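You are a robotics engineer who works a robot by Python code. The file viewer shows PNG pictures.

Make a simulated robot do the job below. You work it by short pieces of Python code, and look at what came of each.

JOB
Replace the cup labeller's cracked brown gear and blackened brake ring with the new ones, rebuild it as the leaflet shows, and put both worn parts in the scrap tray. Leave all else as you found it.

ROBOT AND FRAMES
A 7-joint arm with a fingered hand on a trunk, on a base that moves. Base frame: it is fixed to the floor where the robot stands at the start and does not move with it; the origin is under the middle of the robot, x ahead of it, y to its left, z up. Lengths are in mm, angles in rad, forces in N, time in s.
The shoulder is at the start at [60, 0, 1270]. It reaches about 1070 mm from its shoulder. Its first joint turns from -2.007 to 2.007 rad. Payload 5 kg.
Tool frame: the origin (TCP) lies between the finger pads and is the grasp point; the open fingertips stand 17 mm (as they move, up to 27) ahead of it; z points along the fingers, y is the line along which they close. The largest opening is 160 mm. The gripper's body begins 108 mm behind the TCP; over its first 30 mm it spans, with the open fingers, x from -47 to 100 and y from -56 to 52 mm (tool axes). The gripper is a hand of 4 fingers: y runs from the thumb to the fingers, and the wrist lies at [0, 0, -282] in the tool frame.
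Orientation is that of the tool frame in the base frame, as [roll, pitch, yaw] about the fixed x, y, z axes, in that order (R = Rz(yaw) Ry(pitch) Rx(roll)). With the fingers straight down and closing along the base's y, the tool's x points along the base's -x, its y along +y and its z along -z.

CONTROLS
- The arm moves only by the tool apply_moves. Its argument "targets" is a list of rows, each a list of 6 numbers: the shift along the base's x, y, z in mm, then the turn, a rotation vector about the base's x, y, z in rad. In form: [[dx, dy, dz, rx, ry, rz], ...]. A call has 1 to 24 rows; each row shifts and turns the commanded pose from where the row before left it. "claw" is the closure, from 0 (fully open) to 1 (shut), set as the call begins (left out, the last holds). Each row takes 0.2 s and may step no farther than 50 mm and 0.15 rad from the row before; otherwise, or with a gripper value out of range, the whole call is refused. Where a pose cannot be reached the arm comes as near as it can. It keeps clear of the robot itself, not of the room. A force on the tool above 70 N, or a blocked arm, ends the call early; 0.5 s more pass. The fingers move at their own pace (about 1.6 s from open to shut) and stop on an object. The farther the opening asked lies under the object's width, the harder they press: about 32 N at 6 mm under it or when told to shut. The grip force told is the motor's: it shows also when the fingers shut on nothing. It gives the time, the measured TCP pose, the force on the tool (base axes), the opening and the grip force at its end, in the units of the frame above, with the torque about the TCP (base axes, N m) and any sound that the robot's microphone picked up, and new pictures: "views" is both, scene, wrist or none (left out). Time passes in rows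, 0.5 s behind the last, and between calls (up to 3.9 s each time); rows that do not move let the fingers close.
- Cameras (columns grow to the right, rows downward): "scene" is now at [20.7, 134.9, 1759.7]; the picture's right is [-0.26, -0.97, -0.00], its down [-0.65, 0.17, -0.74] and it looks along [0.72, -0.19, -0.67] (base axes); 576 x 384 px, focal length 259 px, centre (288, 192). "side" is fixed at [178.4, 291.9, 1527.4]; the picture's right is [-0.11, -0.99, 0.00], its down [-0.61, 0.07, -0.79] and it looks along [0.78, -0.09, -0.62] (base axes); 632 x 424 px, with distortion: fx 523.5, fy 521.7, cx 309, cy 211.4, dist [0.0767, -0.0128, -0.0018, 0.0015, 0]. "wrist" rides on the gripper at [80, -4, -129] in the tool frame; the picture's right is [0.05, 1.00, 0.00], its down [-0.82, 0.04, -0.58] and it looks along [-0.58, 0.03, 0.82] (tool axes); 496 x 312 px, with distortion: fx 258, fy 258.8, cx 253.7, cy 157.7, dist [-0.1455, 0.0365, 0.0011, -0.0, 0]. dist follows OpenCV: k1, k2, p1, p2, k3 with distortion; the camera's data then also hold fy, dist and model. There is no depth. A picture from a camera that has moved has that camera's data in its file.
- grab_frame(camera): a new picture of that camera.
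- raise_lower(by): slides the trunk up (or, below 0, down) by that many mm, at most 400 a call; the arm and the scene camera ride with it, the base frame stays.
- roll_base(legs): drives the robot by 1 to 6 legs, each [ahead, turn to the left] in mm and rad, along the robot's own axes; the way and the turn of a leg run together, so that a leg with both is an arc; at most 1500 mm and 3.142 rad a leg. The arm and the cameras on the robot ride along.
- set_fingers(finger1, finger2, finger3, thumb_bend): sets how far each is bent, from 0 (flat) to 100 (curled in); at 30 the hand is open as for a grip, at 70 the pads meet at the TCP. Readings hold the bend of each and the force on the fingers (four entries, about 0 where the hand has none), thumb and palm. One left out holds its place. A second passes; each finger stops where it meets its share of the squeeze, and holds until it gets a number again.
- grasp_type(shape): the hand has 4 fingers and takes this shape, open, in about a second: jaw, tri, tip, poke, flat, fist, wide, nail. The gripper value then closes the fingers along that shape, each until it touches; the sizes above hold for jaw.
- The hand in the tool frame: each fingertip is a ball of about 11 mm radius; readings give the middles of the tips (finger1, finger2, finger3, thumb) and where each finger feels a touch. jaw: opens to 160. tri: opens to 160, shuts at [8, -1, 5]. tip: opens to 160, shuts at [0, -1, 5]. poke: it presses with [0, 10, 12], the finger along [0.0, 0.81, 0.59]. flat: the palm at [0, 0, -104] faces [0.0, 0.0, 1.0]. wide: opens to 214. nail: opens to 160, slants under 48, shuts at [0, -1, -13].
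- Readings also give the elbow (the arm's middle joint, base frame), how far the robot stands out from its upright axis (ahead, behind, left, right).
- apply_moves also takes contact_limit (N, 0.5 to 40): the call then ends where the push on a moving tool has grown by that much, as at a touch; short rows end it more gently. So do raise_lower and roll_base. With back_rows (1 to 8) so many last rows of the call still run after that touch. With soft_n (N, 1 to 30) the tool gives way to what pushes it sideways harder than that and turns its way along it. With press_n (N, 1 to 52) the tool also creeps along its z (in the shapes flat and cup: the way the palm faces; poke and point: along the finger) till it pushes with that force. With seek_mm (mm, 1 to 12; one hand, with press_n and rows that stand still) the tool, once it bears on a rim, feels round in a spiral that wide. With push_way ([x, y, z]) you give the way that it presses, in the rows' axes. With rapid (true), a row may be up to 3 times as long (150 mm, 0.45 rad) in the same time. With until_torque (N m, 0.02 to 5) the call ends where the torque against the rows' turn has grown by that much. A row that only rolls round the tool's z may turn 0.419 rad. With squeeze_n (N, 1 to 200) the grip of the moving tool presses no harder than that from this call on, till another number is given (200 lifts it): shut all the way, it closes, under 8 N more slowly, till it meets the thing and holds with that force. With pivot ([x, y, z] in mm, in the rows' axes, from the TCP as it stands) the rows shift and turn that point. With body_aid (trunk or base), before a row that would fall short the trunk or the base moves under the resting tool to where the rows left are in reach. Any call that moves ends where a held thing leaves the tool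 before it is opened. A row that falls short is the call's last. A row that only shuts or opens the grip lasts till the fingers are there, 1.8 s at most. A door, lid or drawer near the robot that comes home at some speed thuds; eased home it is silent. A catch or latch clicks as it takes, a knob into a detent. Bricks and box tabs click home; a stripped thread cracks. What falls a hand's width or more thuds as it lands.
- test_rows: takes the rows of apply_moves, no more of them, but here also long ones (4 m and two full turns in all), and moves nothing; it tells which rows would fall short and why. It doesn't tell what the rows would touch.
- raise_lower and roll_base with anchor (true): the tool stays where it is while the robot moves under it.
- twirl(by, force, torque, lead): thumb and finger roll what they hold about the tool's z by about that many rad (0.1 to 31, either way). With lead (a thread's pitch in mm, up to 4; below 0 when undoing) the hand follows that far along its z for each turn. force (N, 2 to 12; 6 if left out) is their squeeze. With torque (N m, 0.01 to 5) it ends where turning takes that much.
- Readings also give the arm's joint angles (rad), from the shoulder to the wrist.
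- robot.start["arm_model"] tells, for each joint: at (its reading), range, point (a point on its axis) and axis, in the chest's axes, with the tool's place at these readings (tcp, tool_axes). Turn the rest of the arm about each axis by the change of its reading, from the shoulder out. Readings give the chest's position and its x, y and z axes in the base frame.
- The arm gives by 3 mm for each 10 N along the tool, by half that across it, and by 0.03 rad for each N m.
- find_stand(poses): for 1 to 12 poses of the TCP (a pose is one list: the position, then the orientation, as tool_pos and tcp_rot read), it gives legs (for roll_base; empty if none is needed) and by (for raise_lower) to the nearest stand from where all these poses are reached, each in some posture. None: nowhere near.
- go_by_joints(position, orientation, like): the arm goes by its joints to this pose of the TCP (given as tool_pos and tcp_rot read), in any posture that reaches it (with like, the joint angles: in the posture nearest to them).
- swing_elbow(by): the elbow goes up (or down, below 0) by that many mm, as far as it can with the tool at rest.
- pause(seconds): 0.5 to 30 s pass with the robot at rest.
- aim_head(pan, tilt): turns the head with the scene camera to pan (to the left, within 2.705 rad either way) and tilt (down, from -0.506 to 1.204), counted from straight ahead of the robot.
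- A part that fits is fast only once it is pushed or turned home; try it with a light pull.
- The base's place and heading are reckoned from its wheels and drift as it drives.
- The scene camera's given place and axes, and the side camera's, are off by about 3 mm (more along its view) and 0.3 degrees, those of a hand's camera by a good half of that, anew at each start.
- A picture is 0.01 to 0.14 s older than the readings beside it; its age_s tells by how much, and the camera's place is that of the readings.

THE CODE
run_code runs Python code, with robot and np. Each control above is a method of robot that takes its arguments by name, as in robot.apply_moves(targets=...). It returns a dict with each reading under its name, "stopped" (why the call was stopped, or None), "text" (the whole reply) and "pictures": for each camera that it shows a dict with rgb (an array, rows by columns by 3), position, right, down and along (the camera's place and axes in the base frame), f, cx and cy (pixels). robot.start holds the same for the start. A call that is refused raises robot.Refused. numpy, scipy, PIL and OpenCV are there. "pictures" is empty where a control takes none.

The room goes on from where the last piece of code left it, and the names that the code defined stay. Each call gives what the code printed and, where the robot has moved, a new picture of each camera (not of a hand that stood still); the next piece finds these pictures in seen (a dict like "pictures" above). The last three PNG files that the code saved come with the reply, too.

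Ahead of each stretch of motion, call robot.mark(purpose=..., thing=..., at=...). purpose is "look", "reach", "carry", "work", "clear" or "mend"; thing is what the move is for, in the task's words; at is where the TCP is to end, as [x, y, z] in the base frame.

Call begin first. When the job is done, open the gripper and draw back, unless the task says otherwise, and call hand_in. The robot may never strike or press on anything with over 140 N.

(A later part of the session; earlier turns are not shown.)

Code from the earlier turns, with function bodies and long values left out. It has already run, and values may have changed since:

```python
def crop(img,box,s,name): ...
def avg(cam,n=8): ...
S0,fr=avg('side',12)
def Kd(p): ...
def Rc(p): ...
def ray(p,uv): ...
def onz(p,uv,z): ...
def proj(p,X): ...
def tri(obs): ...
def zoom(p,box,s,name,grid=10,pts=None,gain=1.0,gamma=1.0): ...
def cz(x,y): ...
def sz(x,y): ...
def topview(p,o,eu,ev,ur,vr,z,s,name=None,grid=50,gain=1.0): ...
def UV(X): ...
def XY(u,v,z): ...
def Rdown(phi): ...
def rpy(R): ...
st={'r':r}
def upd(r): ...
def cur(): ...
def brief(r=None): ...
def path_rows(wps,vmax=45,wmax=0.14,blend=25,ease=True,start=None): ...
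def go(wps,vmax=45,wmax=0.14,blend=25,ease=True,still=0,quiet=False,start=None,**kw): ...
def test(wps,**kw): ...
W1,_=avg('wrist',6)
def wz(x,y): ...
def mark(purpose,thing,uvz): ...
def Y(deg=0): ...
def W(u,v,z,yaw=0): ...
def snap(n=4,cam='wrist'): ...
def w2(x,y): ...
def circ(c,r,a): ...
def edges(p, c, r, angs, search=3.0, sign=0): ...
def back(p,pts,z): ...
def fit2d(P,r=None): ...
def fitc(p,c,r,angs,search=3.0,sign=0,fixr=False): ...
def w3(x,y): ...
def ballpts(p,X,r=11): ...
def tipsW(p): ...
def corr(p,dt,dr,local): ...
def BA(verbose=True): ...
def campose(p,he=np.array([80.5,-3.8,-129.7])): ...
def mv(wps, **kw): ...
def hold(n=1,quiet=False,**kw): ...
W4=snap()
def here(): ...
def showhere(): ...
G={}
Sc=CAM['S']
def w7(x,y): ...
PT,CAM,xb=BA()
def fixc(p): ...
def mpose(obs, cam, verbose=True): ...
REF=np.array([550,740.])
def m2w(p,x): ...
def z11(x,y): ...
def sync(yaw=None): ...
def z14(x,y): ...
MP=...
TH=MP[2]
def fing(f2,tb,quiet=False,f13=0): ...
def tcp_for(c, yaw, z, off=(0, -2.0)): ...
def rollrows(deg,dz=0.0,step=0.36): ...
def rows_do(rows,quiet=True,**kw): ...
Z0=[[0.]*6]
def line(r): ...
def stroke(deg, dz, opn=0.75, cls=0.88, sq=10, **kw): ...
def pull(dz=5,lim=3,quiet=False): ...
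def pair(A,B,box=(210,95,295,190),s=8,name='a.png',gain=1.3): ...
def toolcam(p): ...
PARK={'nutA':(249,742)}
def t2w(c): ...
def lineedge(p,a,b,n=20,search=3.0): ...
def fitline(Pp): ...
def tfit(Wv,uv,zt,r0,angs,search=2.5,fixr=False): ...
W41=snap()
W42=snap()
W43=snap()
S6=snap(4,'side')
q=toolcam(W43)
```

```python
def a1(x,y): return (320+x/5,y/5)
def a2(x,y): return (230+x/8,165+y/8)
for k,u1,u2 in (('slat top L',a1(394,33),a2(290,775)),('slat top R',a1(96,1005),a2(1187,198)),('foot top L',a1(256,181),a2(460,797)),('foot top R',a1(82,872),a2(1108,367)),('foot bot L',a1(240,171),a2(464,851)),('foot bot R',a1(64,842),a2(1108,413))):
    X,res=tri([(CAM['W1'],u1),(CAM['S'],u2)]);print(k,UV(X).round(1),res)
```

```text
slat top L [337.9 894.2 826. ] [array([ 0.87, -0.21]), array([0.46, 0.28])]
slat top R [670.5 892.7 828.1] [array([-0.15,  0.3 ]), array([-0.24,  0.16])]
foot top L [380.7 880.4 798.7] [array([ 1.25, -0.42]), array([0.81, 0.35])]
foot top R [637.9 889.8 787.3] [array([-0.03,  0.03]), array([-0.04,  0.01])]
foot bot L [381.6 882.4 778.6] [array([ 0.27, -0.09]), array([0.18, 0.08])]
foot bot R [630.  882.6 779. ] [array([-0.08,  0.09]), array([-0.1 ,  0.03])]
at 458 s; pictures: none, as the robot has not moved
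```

```python
r=mv([W(550.7,756.2,858,TH+18),W(550.7,756.2,833.8,TH+18)],vmax=15,blend=5)
showhere()
r=rows_do(Z0*3,claw=0.85,squeeze_n=10);line(r)
W44=snap();G['black']=dict(cmd=UV(st['cmd'][0]),W=W44,touch=r.get('touch'))
zoom(W44,(180,70,330,230),5,'a.png',gain=2.0)
```

```text
t 459.2 stop None | UV [550.9 755.8 833.6] yaw 5.2 zax [-0.001  0.002 -1.   ] | F [-0.4  0.2 -0.6] M [-0.05 -0.03 -0.04] gap 46.3 grip 0.0
    finger forces: [0.0, 0.0, 0.1, 0.0, 0.1, 0.1]
    fingertips: [[30.0, 123.5, -14.6], [-0.2, 33.4, -10.8], [-30.0, 124.1, -14.6], [0.4, -34.9, -14.0]]
    joints allow a turn about the tool's z of: [5.061, -2.269]
true UV [551.49 755.21 833.43] yaw 5.14 zax [-3.3e-03 -6.0e-04 -1.0e+00]
  t 460.7 UV [550.  757.3 835.8] F [0.  1.5 5.5] Mz -0.02 gap 27.7 touch [None, [0.4, 16.8, -5.3], None, [0.2, -18.3, -6.3]] []
at 461 s; pictures: scene, wrist, side, a.png
```

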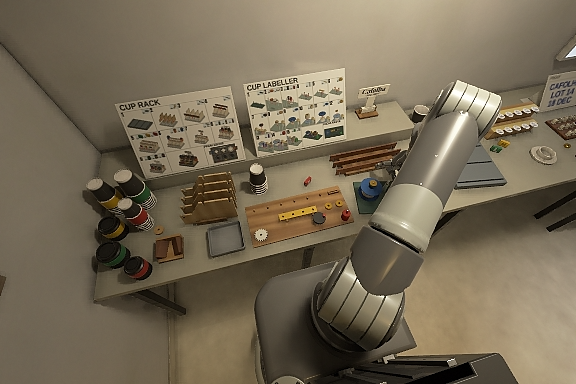

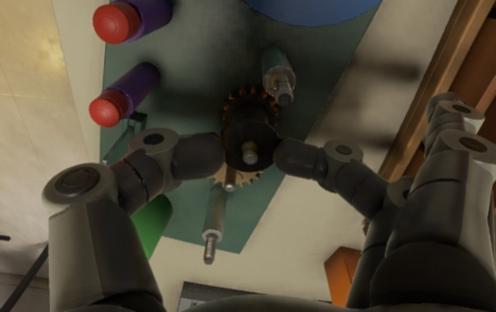

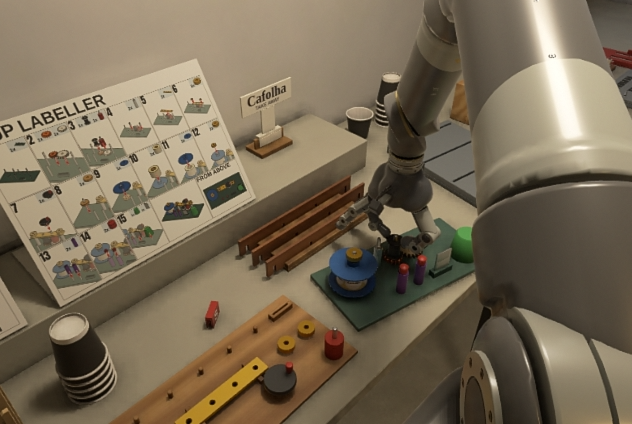

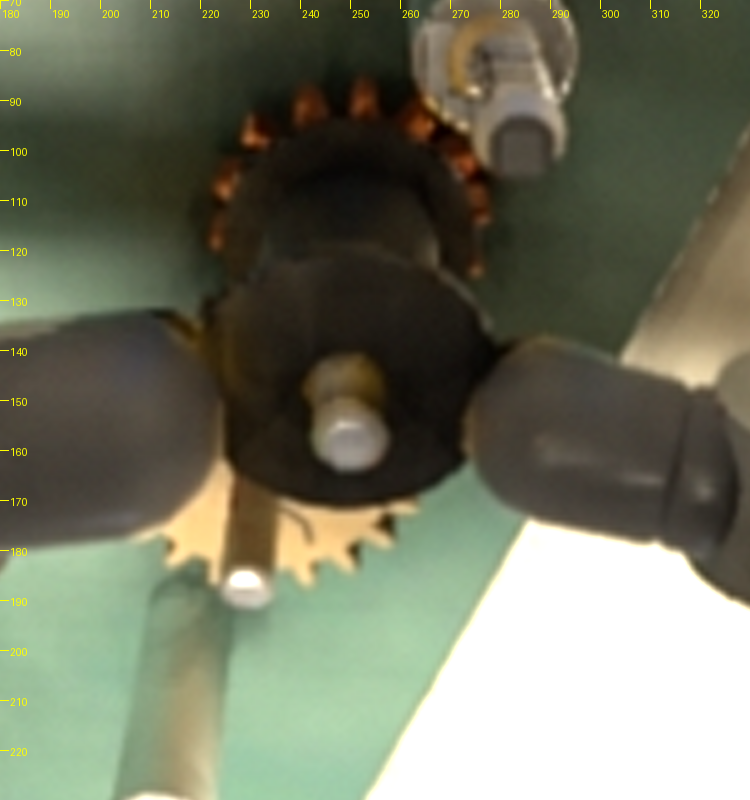

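```python
mark('work','black roller',(550.7,756.2,878))
r=mv([W(550.7,756.2,878,TH+18)],vmax=4,ease=False)
showhere()
W45=snap();zoom(W45,(180,40,330,230),5,'a.png',gain=1.8)
S6=snap(4,'side');zoom(S6,(360,200,450,280),12,'c.png',gain=1.6)
```

```text
t 463.6 stop None | UV [551.5 757.2 878. ] yaw 5.2 zax [ 0.     0.003 -1.   ] | F [-0.5 -0.6  0. ] M [-0.03  0.03  0.03] gap 24.3 grip 4.2
    finger forces: [0.1, 6.4, 0.0, 0.1, 5.5, 0.0]
    fingertips: [[29.7, 109.2, -2.2], [0.1, 21.8, -11.4], [-29.9, 110.6, -2.9], [0.3, -27.1, -15.3]]
    touch: [-, [0.2, 15.1, -3.5], -, [-0.8, -18.5, -2.6]]
    joints allow a turn about the tool's z of: [5.061, -2.269]
true UV [551.24 755.5  877.05] yaw 5.1 zax [-7.e-04  5.e-04 -1.e+00]
at 464 s; pictures: scene, wrist, side, a.png, c.png
```

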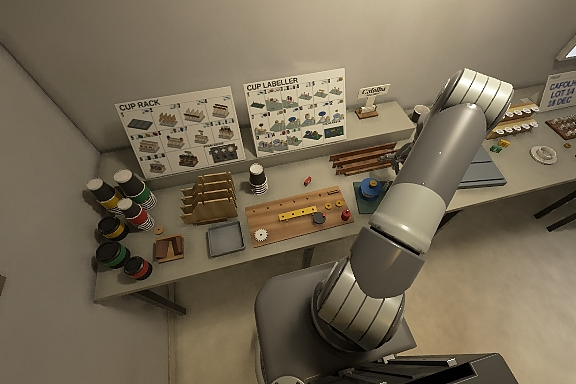

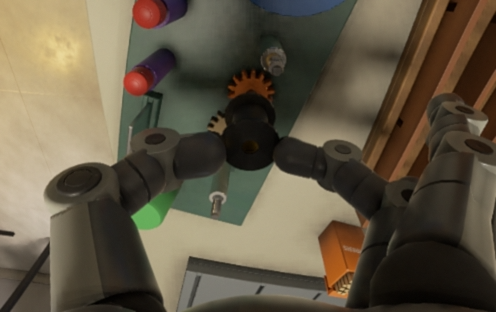

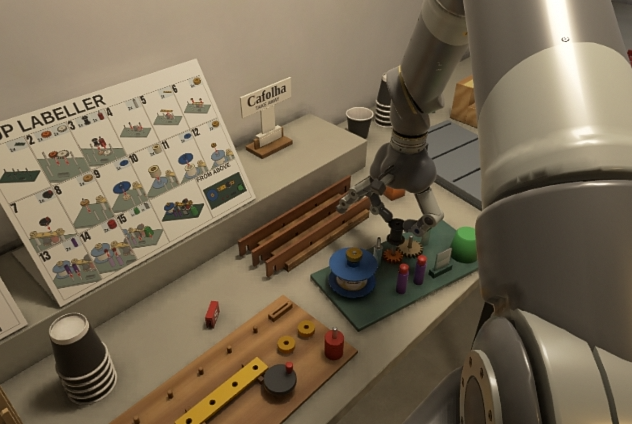

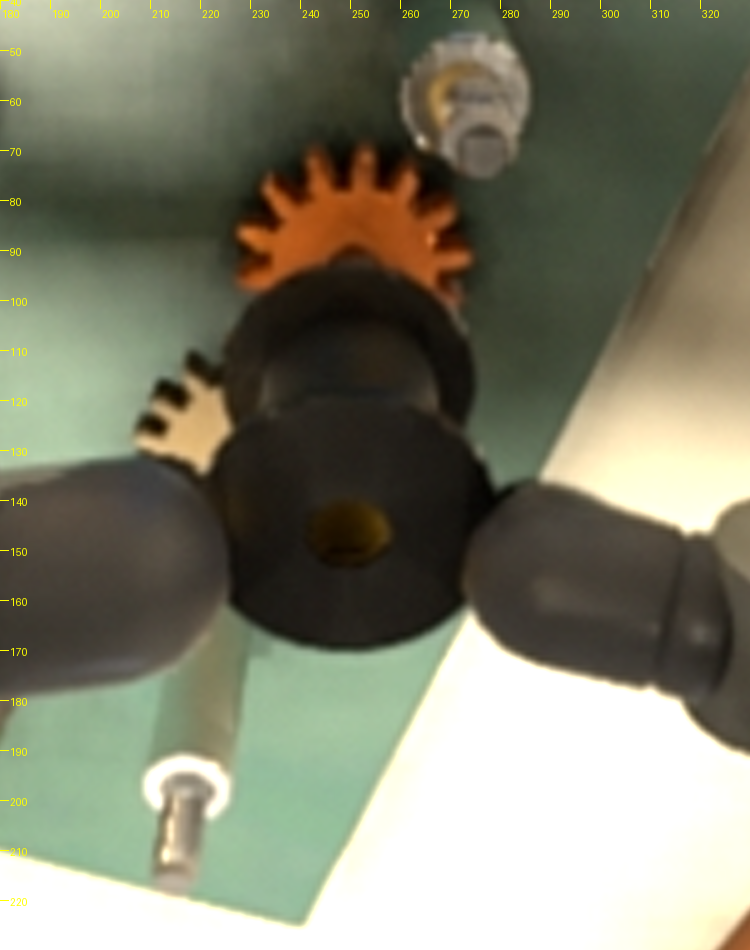

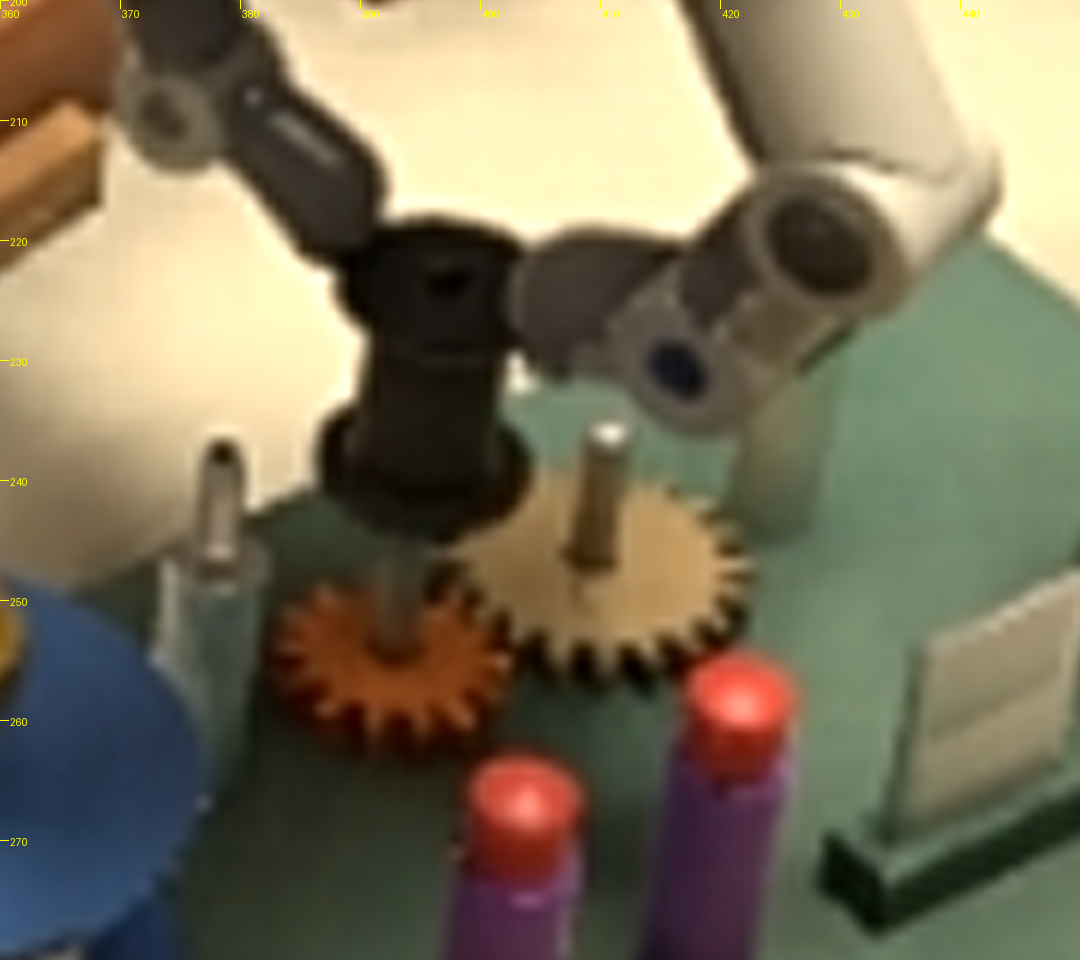

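```python
mark('carry','black roller',(253,685,821))
r=mv([W(550.7,756.2,892,TH+18)],vmax=5,ease=False,quiet=True)
r=mv([W(550.7,756.2,925,TH+18),W(500,745,932,4),W(285,690,925,0),W(253,685,880,0),W(253,685,832,0)],blend=25,vmax=38)
r=mv([W(253,685,814,0)],vmax=2.0,contact_limit=2,ease=False)
pz=showhere()
W46=snap();zoom(W46,(150,20,420,260),4,'a.png',gain=1.5)
```

```text
t 467.6 stop None | UV [251.2 685.3 831.5] yaw 0.3 zax [-0.     0.003 -1.   ] | F [ 0.5 -0.4  0.2] M [ 0.04 -0.01  0.  ] gap 24.0 grip 0.8
    finger forces: [0.0, 5.3, 0.0, 0.0, 4.6, 0.1]
    fingertips: [[29.9, 120.5, -10.4], [0.1, 21.8, -11.4], [-30.0, 120.6, -10.5], [0.3, -27.1, -15.3]]
    touch: [-, [-0.2, 15.4, -2.1], -, [0.8, -18.6, -4.0]]
    joints allow a turn about the tool's z of: [4.887, -3.665]
t 469.3 stop stopped in row 6: the force on the tool changed by as much as was asked; the commanded pose now lies on the row's line, as far along as the tool got | UV [253.6 685.3 823.9] yaw 0.3 zax [-0.002  0.001 -1.   ] | F [ 1.2  0.7 -0.4] M [ 0.01 -0.01  0.03] gap 24.0 grip 1.6
    finger forces: [0.1, 5.3, 0.1, 0.0, 5.7, 0.0]
    fingertips: [[30.1, 117.8, -8.9], [0.1, 21.8, -11.4], [-30.0, 117.2, -8.9], [0.3, -27.1, -15.3]]
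    touch: [-, [0.7, 16.0, -2.7], -, [-0.3, -18.7, -2.2]]
    joints allow a turn about the tool's z of: [4.887, -3.665]
    stopped in row 6: the force on the tool changed by as much as was asked; the commanded pose now lies on the row's line, as far along as the tool got
true UV [254.5  684.88 822.32] yaw 0.2 zax [-0.0035  0.0011 -1.    ]
at 469 s; pictures: scene, wrist, side, a.png
```

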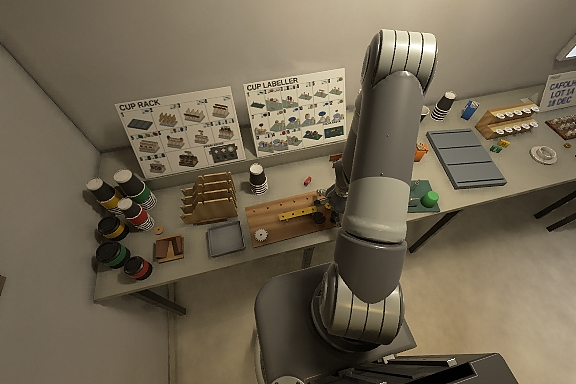

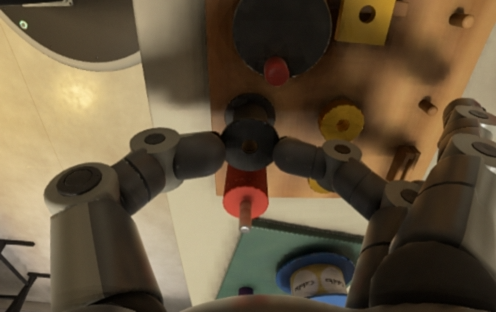

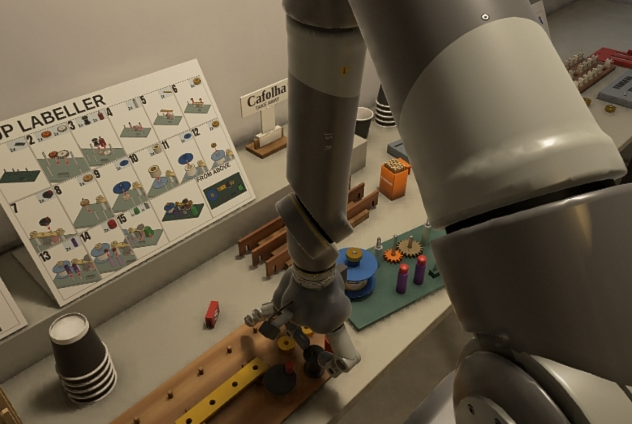

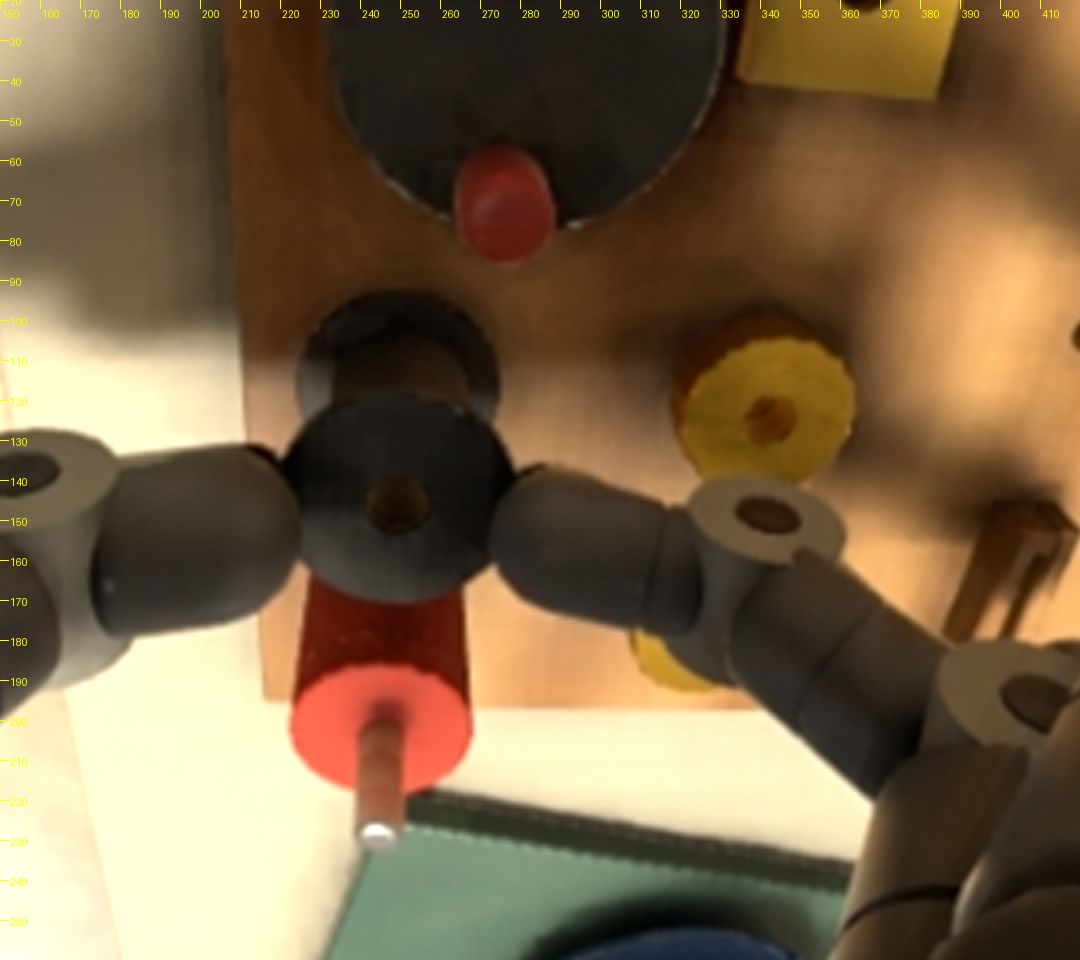

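```python
PARK['black']=(254,685,823,0.2)
mark('clear','black roller',(254,685,880))
r=hold(1,claw=0.73,quiet=True)
W47=snap()
st['cmd']=(XY(253.5,685,823),Y(0))
r=mv([W(253.5,685,875,0)],quiet=True,vmax=35)
mark('reach','brown gear',(592.6,746.8,800))
r=mv([W(280,690,915,0),W(540,750,915,TH+5),W(592.6,746.8,865,TH+9)],blend=35,claw=0.675)
showhere()
W48=snap();zoom(W48,(170,20,340,220),6,'b.png',gain=1.4)
zoom(W47,(170,70,340,230),4,'a.png',gain=1.4)
```

```text
t 474.4 stop None | UV [591.3 746.2 864.8] yaw -3.9 zax [ 0.001 -0.    -1.   ] | F [-0.1 -0.   0.2] M [ 0.   -0.01  0.02] gap 51.5 grip 0.0
    finger forces: [0.0, 0.0, 0.0, 0.0, 0.1, 0.1]
    fingertips: [[30.3, 124.6, -15.6], [0.1, 37.9, -8.1], [-30.7, 123.6, -15.5], [0.3, -39.4, -12.1]]
    joints allow a turn about the tool's z of: [4.887, -2.269]
true UV [591.37 745.37 863.41] yaw -3.92 zax [-2.4e-03 -7.0e-04 -1.0e+00]
at 474 s; pictures: scene, wrist, side, b.png, a.png
```

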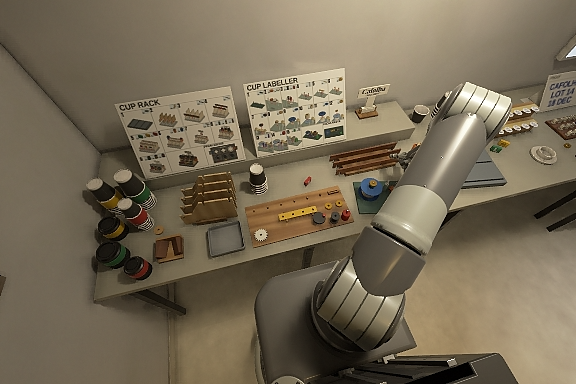

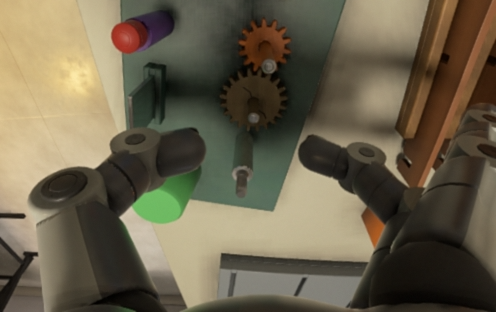

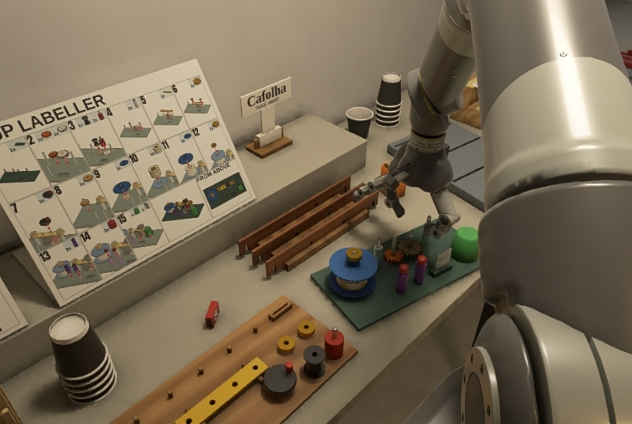

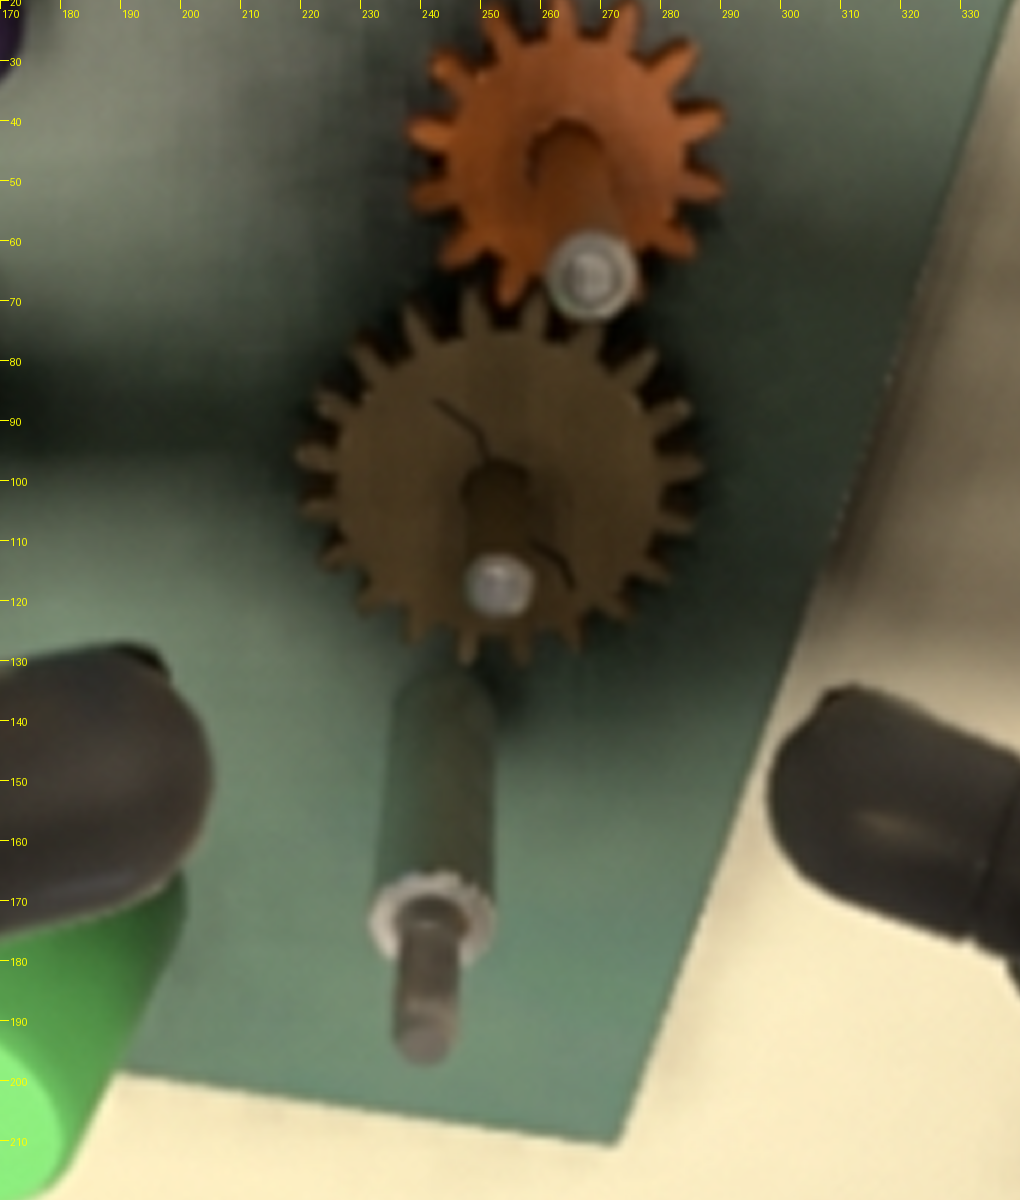

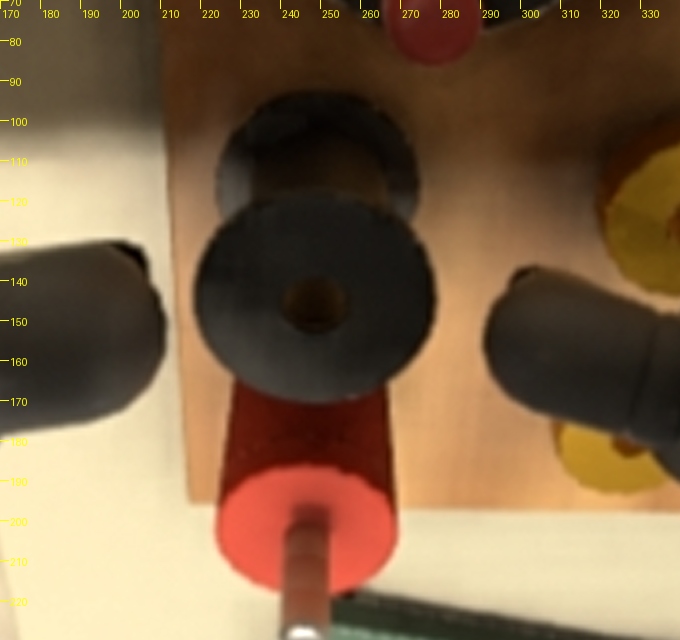

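```python
def onx(Wv,uv,x):
    q=toolcam(Wv);R=Y(0);o=R.T@q['position'];d=R.T@ray(q,uv);return (o+d*(x-o[0])/d[0]).round(1)
zoom(W48,(0,60,260,312),4,'a.png',gain=1.3,grid=20)
zoom(W4,(0,60,260,312),4,'b.png',gain=1.3,grid=20)
zoom(S6,(415,235,465,285),16,'c.png',gain=1.4,grid=5)
```

```text
at 474 s; pictures: a.png, b.png, c.png
```

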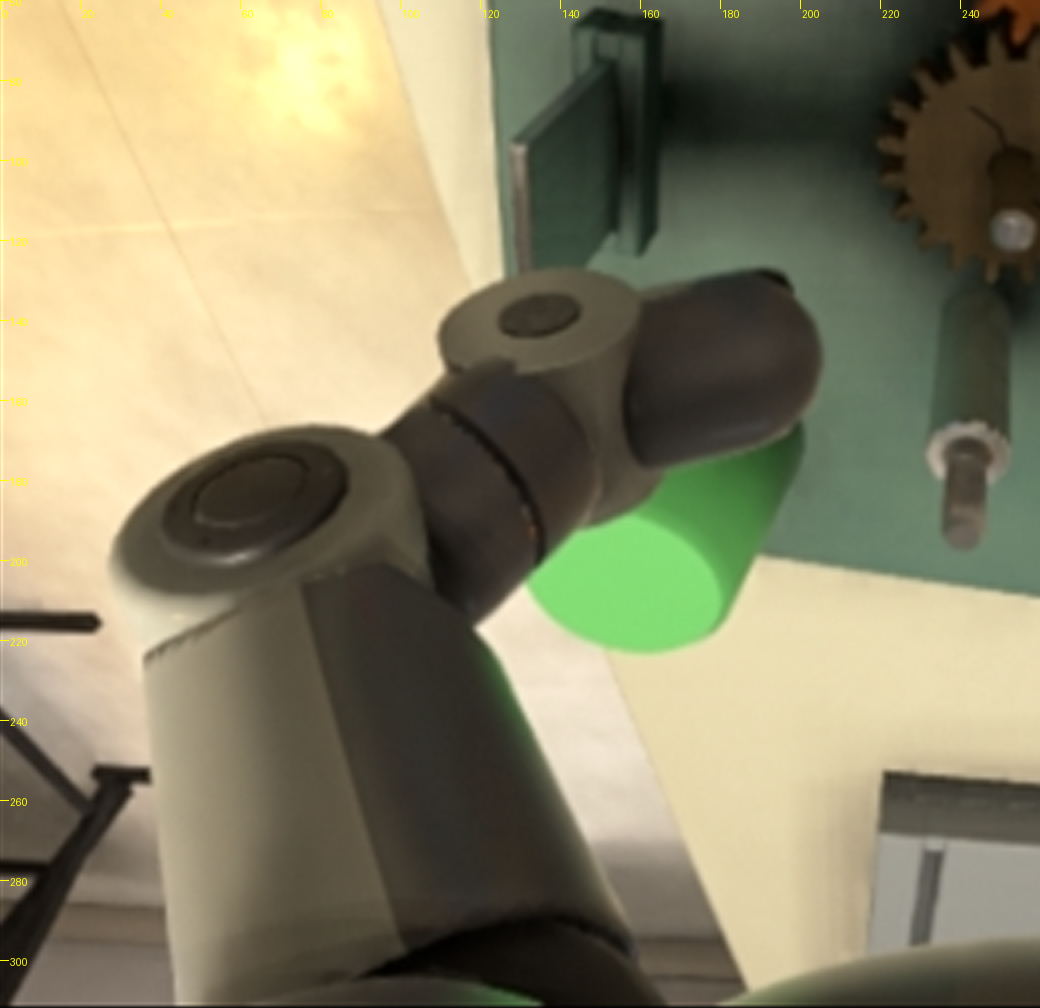

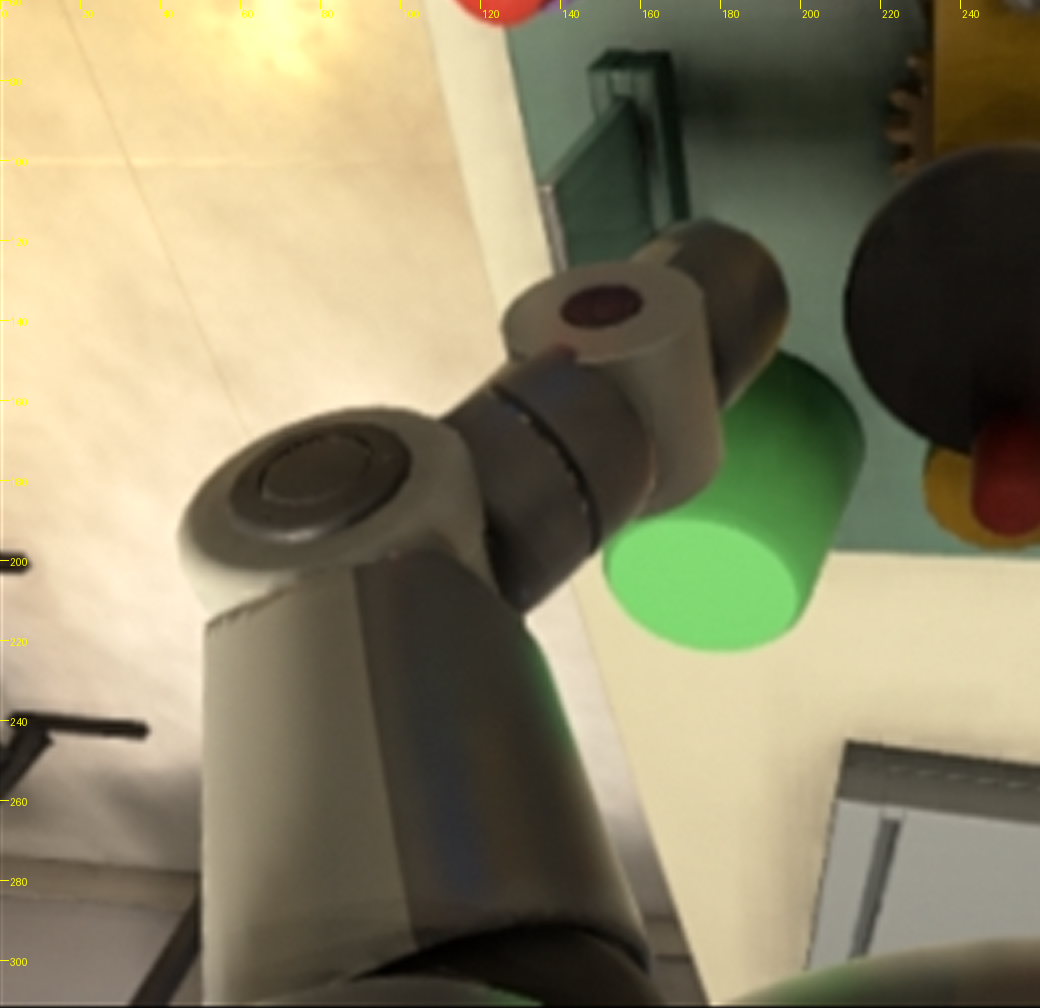

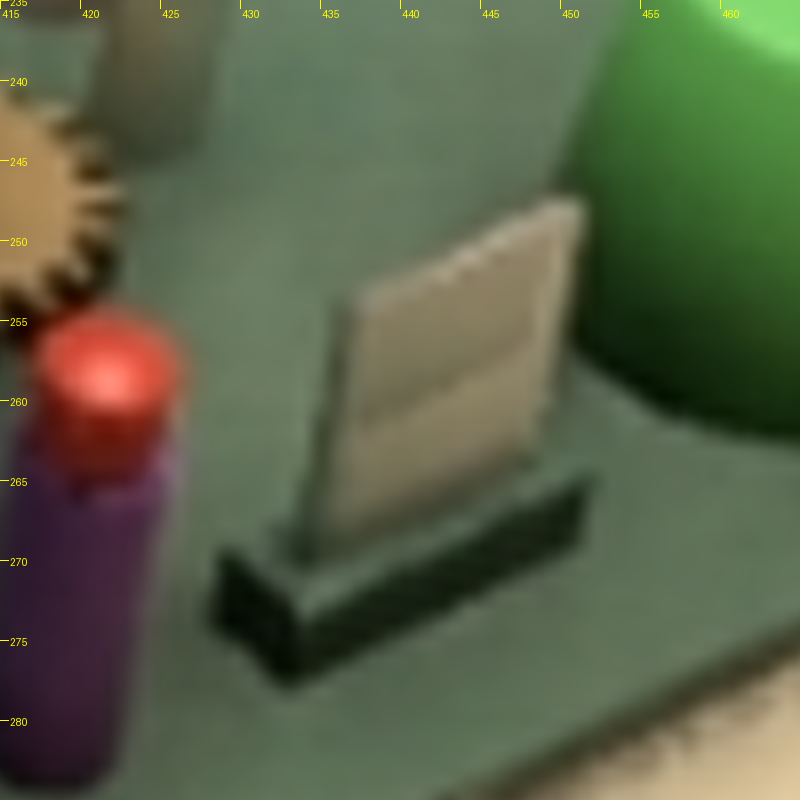

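```python
def t4(x,y): return (x/4,60+y/4)
print('nail: distal',onx(W48,t4(540,316),13),'outer',onx(W48,t4(437,342),13),'low',onx(W48,t4(540,268),13),'mid',onx(W48,t4(252,490),15),'outer',onx(W48,t4(108,555),13),'low',onx(W48,t4(290,425),13))
print('tip : distal',onx(W4,t4(602,306),13),'outer',onx(W4,t4(501,330),13),'mid',onx(W4,t4(318,470),15),'outer',onx(W4,t4(178,530),13),'low',onx(W4,t4(350,407),13))
def w2m(p,x):
    a=np.radians(-x[2]);d=np.array(p[:2])-REF-x[:2]
    return np.array([REF[0]+d[0]*np.cos(a)-d[1]*np.sin(a),REF[1]+d[0]*np.sin(a)+d[1]*np.cos(a),p[2]])
X,res=tri([(fixc(W48),t4(519,146)),(Sc,(415+352/16,235+298/16))]);print(UV(X).round(1),w2m(UV(X),MP).round(1),res)
print(w2m(UV(onz(Sc,(415+572/16,235+203/16),UV(X)[2])),MP).round(1))
# gear: teeth tips
q=toolcam(W48)
def g6(x,y): return (170+x/6,20+y/6)
tips=[g6(*a) for a in [(295,457),(300,515),(322,565),(360,608),(412,644),(466,665),(522,665),(577,652),(628,618),(671,580),(697,527),(704,466),(690,404),(655,350),(407,305),(357,341),(317,398)]]
for z in (796,798.6,801):
    Pp=back(q,tips,z-864.1);x,res=fit2d(Pp);a=np.degrees(np.arctan2(Pp[:,1]-x[1],Pp[:,0]-x[0]));print(z,x.round(2),round(res,2),(np.degrees(np.angle(np.exp(1j*np.radians(a*20)).mean()))/20).round(1))
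print('pin top',UV(onz(q,g6(500,586),829-864.1)).round(1))
```

```text
nail: distal [ 13.  -60.3 -22.5] outer [ 13.  -70.8 -29.2] low [ 13.  -65.  -10.3] mid [ 15.  -75.7 -59.3] outer [ 13.  -87.  -67.4] low [ 13.  -80.  -46.5]
tip : distal [ 13.  -53.2 -19.6] outer [ 13.  -63.9 -26. ] mid [ 15.  -70.5 -55.8] outer [ 13.  -82.1 -63.5] low [ 13.  -74.8 -42.8]
[567.3 668.6 847.1] [584.3 661.8 847.1] [array([-0.47,  0.98]), array([-0.31,  0.18])]
[618.7 660.7 847.1]
796 [ 2.76 -0.4  27.76] 0.1 -8.0
798.6 [ 1.67 -0.45 27.4 ] 0.1 -8.0
801 [ 0.66 -0.5  27.06] 0.1 -8.0
pin top [  1.4  -0.5 -35.1]
at 474 s; pictures: none, as the robot has not moved
```

```python
r=mv([W(592.6,747.5,850,TH+46),W(592.6,747.5,808,TH+46)],vmax=18,blend=5,claw=0.665)
showhere()
W49=snap();zoom(W49,(170,60,340,220),6,'b.png',gain=1.8)
S6=snap(4,'side');zoom(S6,(370,200,470,290),10,'c.png',gain=1.6)
```

```text
t 476.4 stop None | UV [590.8 746.  808.2] yaw 33.3 zax [ 0.003 -0.001 -1.   ] | F [-0.1 -0.4  0.1] M [ 0.01 -0.02  0.  ] gap 52.9 grip 0.1
    finger forces: [0.1, 0.0, 0.0, 0.1, 0.0, 0.0]
    fingertips: [[30.3, 124.6, -15.6], [0.0, 38.5, -7.9], [-30.7, 123.6, -15.5], [-0.2, -39.4, -10.3]]
    joints allow a turn about the tool's z of: [5.411, -1.745]
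true UV [591.92 746.73 807.17] yaw 33.14 zax [ 5.0e-04  2.9e-03 -1.0e+00]
at 476 s; pictures: scene, wrist, side, b.png, c.png
```

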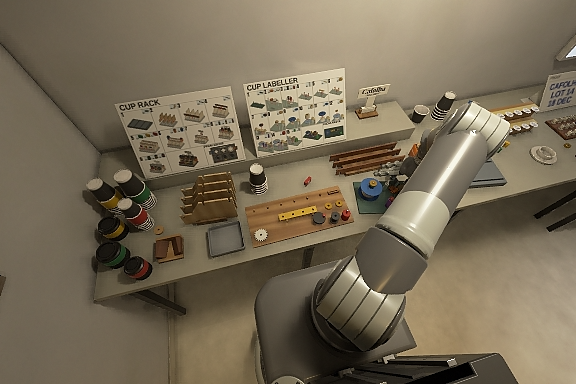

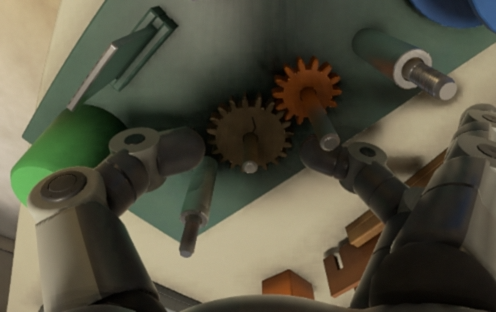

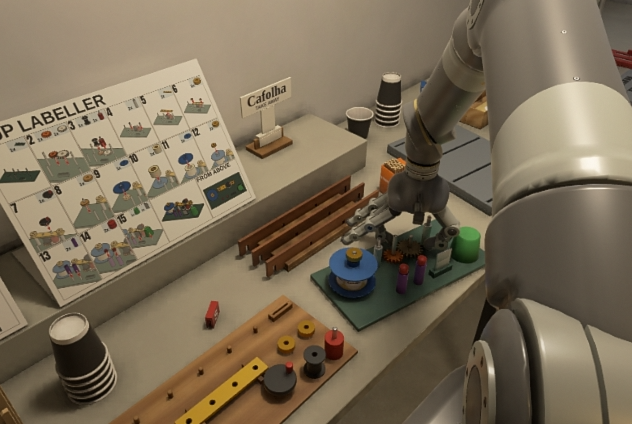

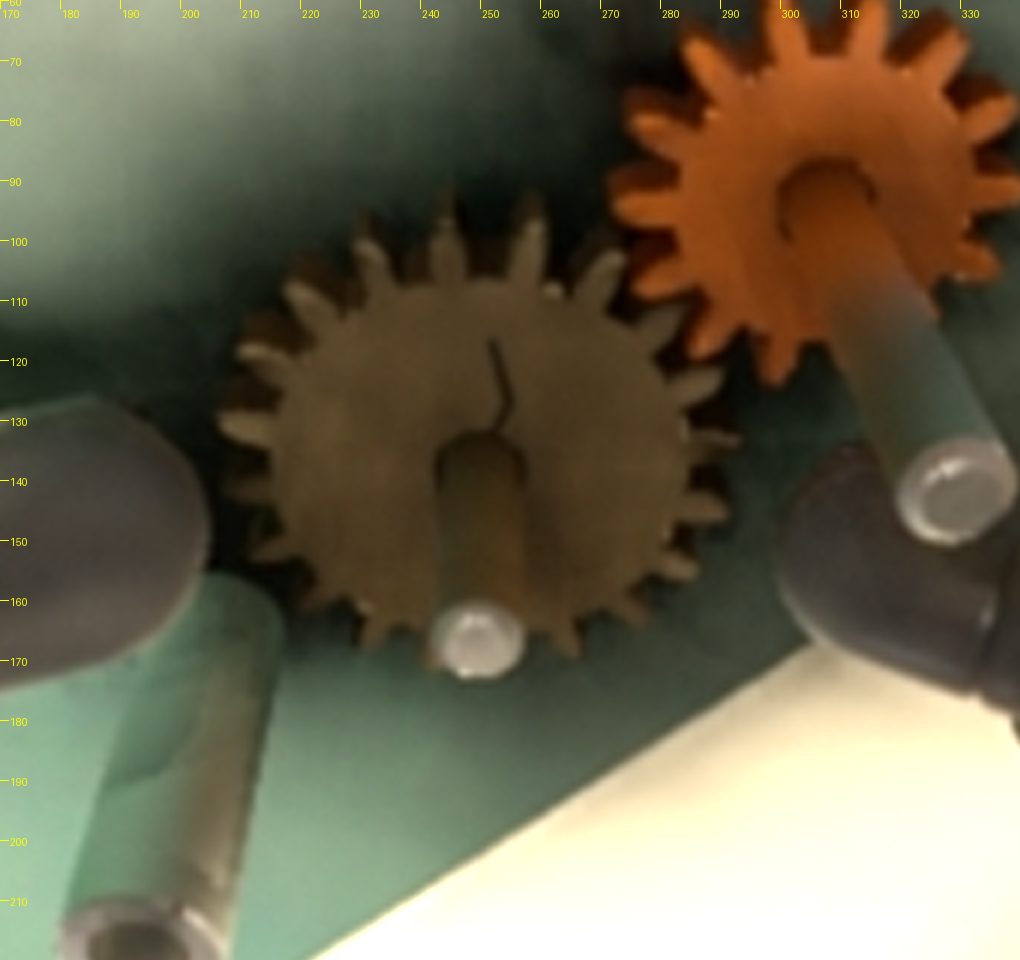

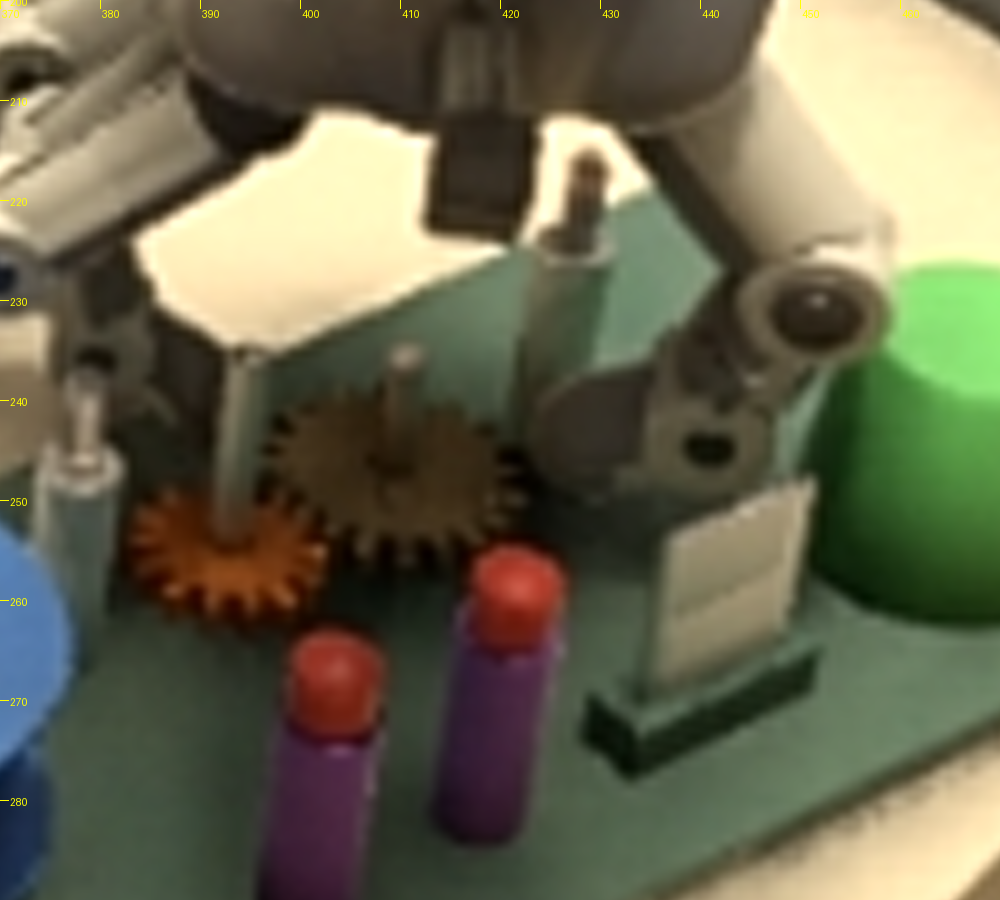

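```python
BIAS=np.array([2.0,-1.4,0])
q=toolcam(W49)
def g7(x,y): return (170+x/6,60+y/6)
tips=[g7(*a) for a in [(216,421),(238,347),(288,283),(362,240),(447,220),(537,222),(621,255),(727,372),(740,440),(730,513),(696,577),(648,625),(576,660),(368,650),(250,557)]]
Pp=back(q,tips,798.6-807.7);x,res=fit2d(Pp);print(x.round(2),res)
d=t2w(x-BIAS);print(d)
c=UV(st['cmd'][0])[:2]+d;cG=c.copy()
r=mv([W(c[0],c[1],803,TH+46),W(c[0],c[1],789,TH+46)],vmax=2,contact_limit=2,ease=False,blend=0)
showhere()
W50=snap();zoom(W50,(170,80,340,220),6,'b.png',gain=2.0)
```

```text
[ 2.57 -2.71 27.45] 0.1146583190222259
[ 1.19022001 -0.7866349 ]
t 478.5 stop stopped in row 8: the force on the tool changed by as much as was asked; the commanded pose now lies on the row's line, as far along as the tool got | UV [592.5 744.4 796.3] yaw 33.2 zax [ 0.002 -0.002 -1.   ] | F [-0.8 -0.7  1. ] M [-0.05  0.    0.01] gap 53.4 grip 0.0
    finger forces: [0.0, 0.1, 0.0, 0.0, 1.1, 0.0]
    fingertips: [[30.3, 124.6, -15.6], [0.4, 38.0, -6.9], [-30.7, 123.6, -15.5], [-0.9, -38.5, -10.0]]
    touch: [-, -, -, [2.4, -33.6, 3.7]]
    joints allow a turn about the tool's z of: [5.411, -1.745]
    stopped in row 8: the force on the tool changed by as much as was asked; the commanded pose now lies on the row's line, as far along as the tool got
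true UV [593.27 747.26 795.87] yaw 33.25 zax [-0.0017  0.0017 -1.    ]
at 479 s; pictures: scene, wrist, side, b.png
```

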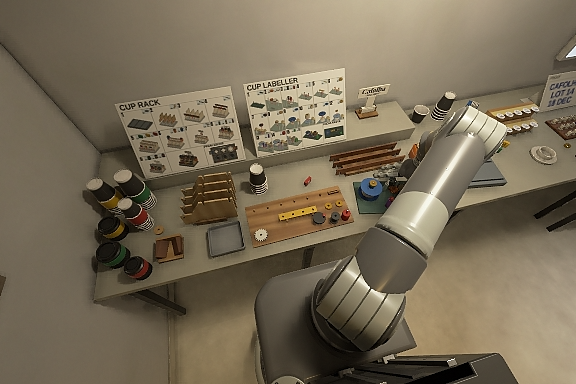

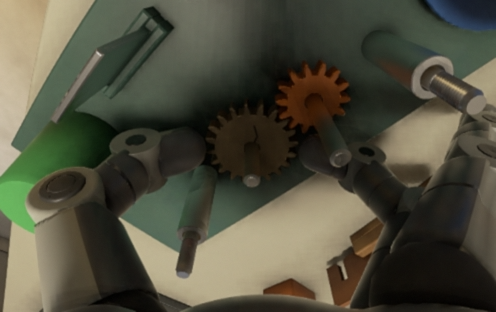

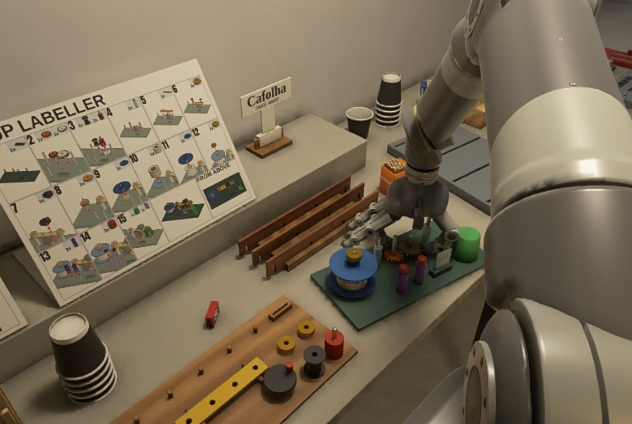

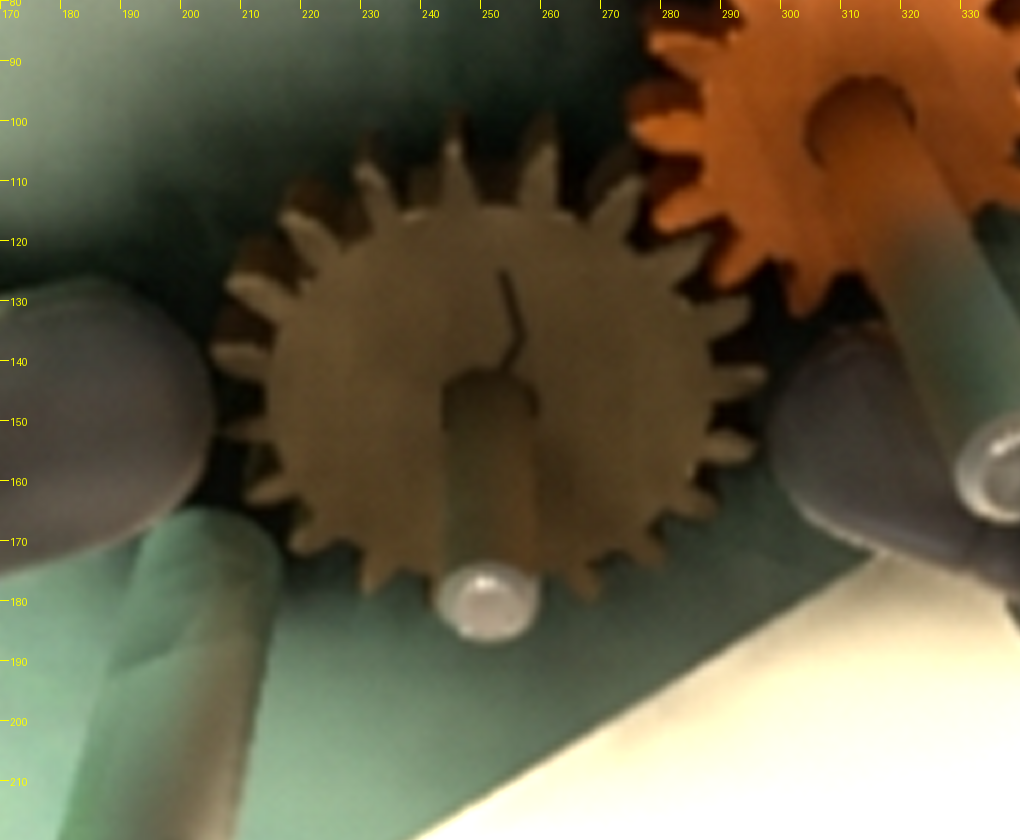

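```python
mark('work','brown gear',(593.5,746.7,845))
r=hold(4,claw=1.0,squeeze_n=8,press_n=2.5)
showhere()
W51=snap();zoom(W51,(170,80,340,220),6,'b.png',gain=2.0)
```

```text
t 480.1 stop None | UV [592.7 744.6 795.8] yaw 33.2 zax [ 0.003  0.001 -1.   ] | F [-0.1  0.6  1.2] M [ 0.08  0.05 -0.07] gap 46.4 grip 4.4
    mean force: [-0.09, 0.06, 2.36]
    finger forces: [0.9, 4.9, 0.0, 0.0, 5.2, 0.1]
    fingertips: [[30.0, 109.9, -4.4], [0.7, 31.8, -11.7], [-29.3, 108.2, -2.8], [0.5, -36.6, -12.2]]
    touch: [[33.9, 106.6, 3.4], [0.6, 25.4, -5.3], -, [-0.7, -27.6, -2.9]]
    joints allow a turn about the tool's z of: [5.411, -1.745]
true UV [593.3  746.4  794.91] yaw 33.12 zax [-2.0e-04  2.6e-03 -1.0e+00]
at 480 s; pictures: scene, wrist, side, b.png
```

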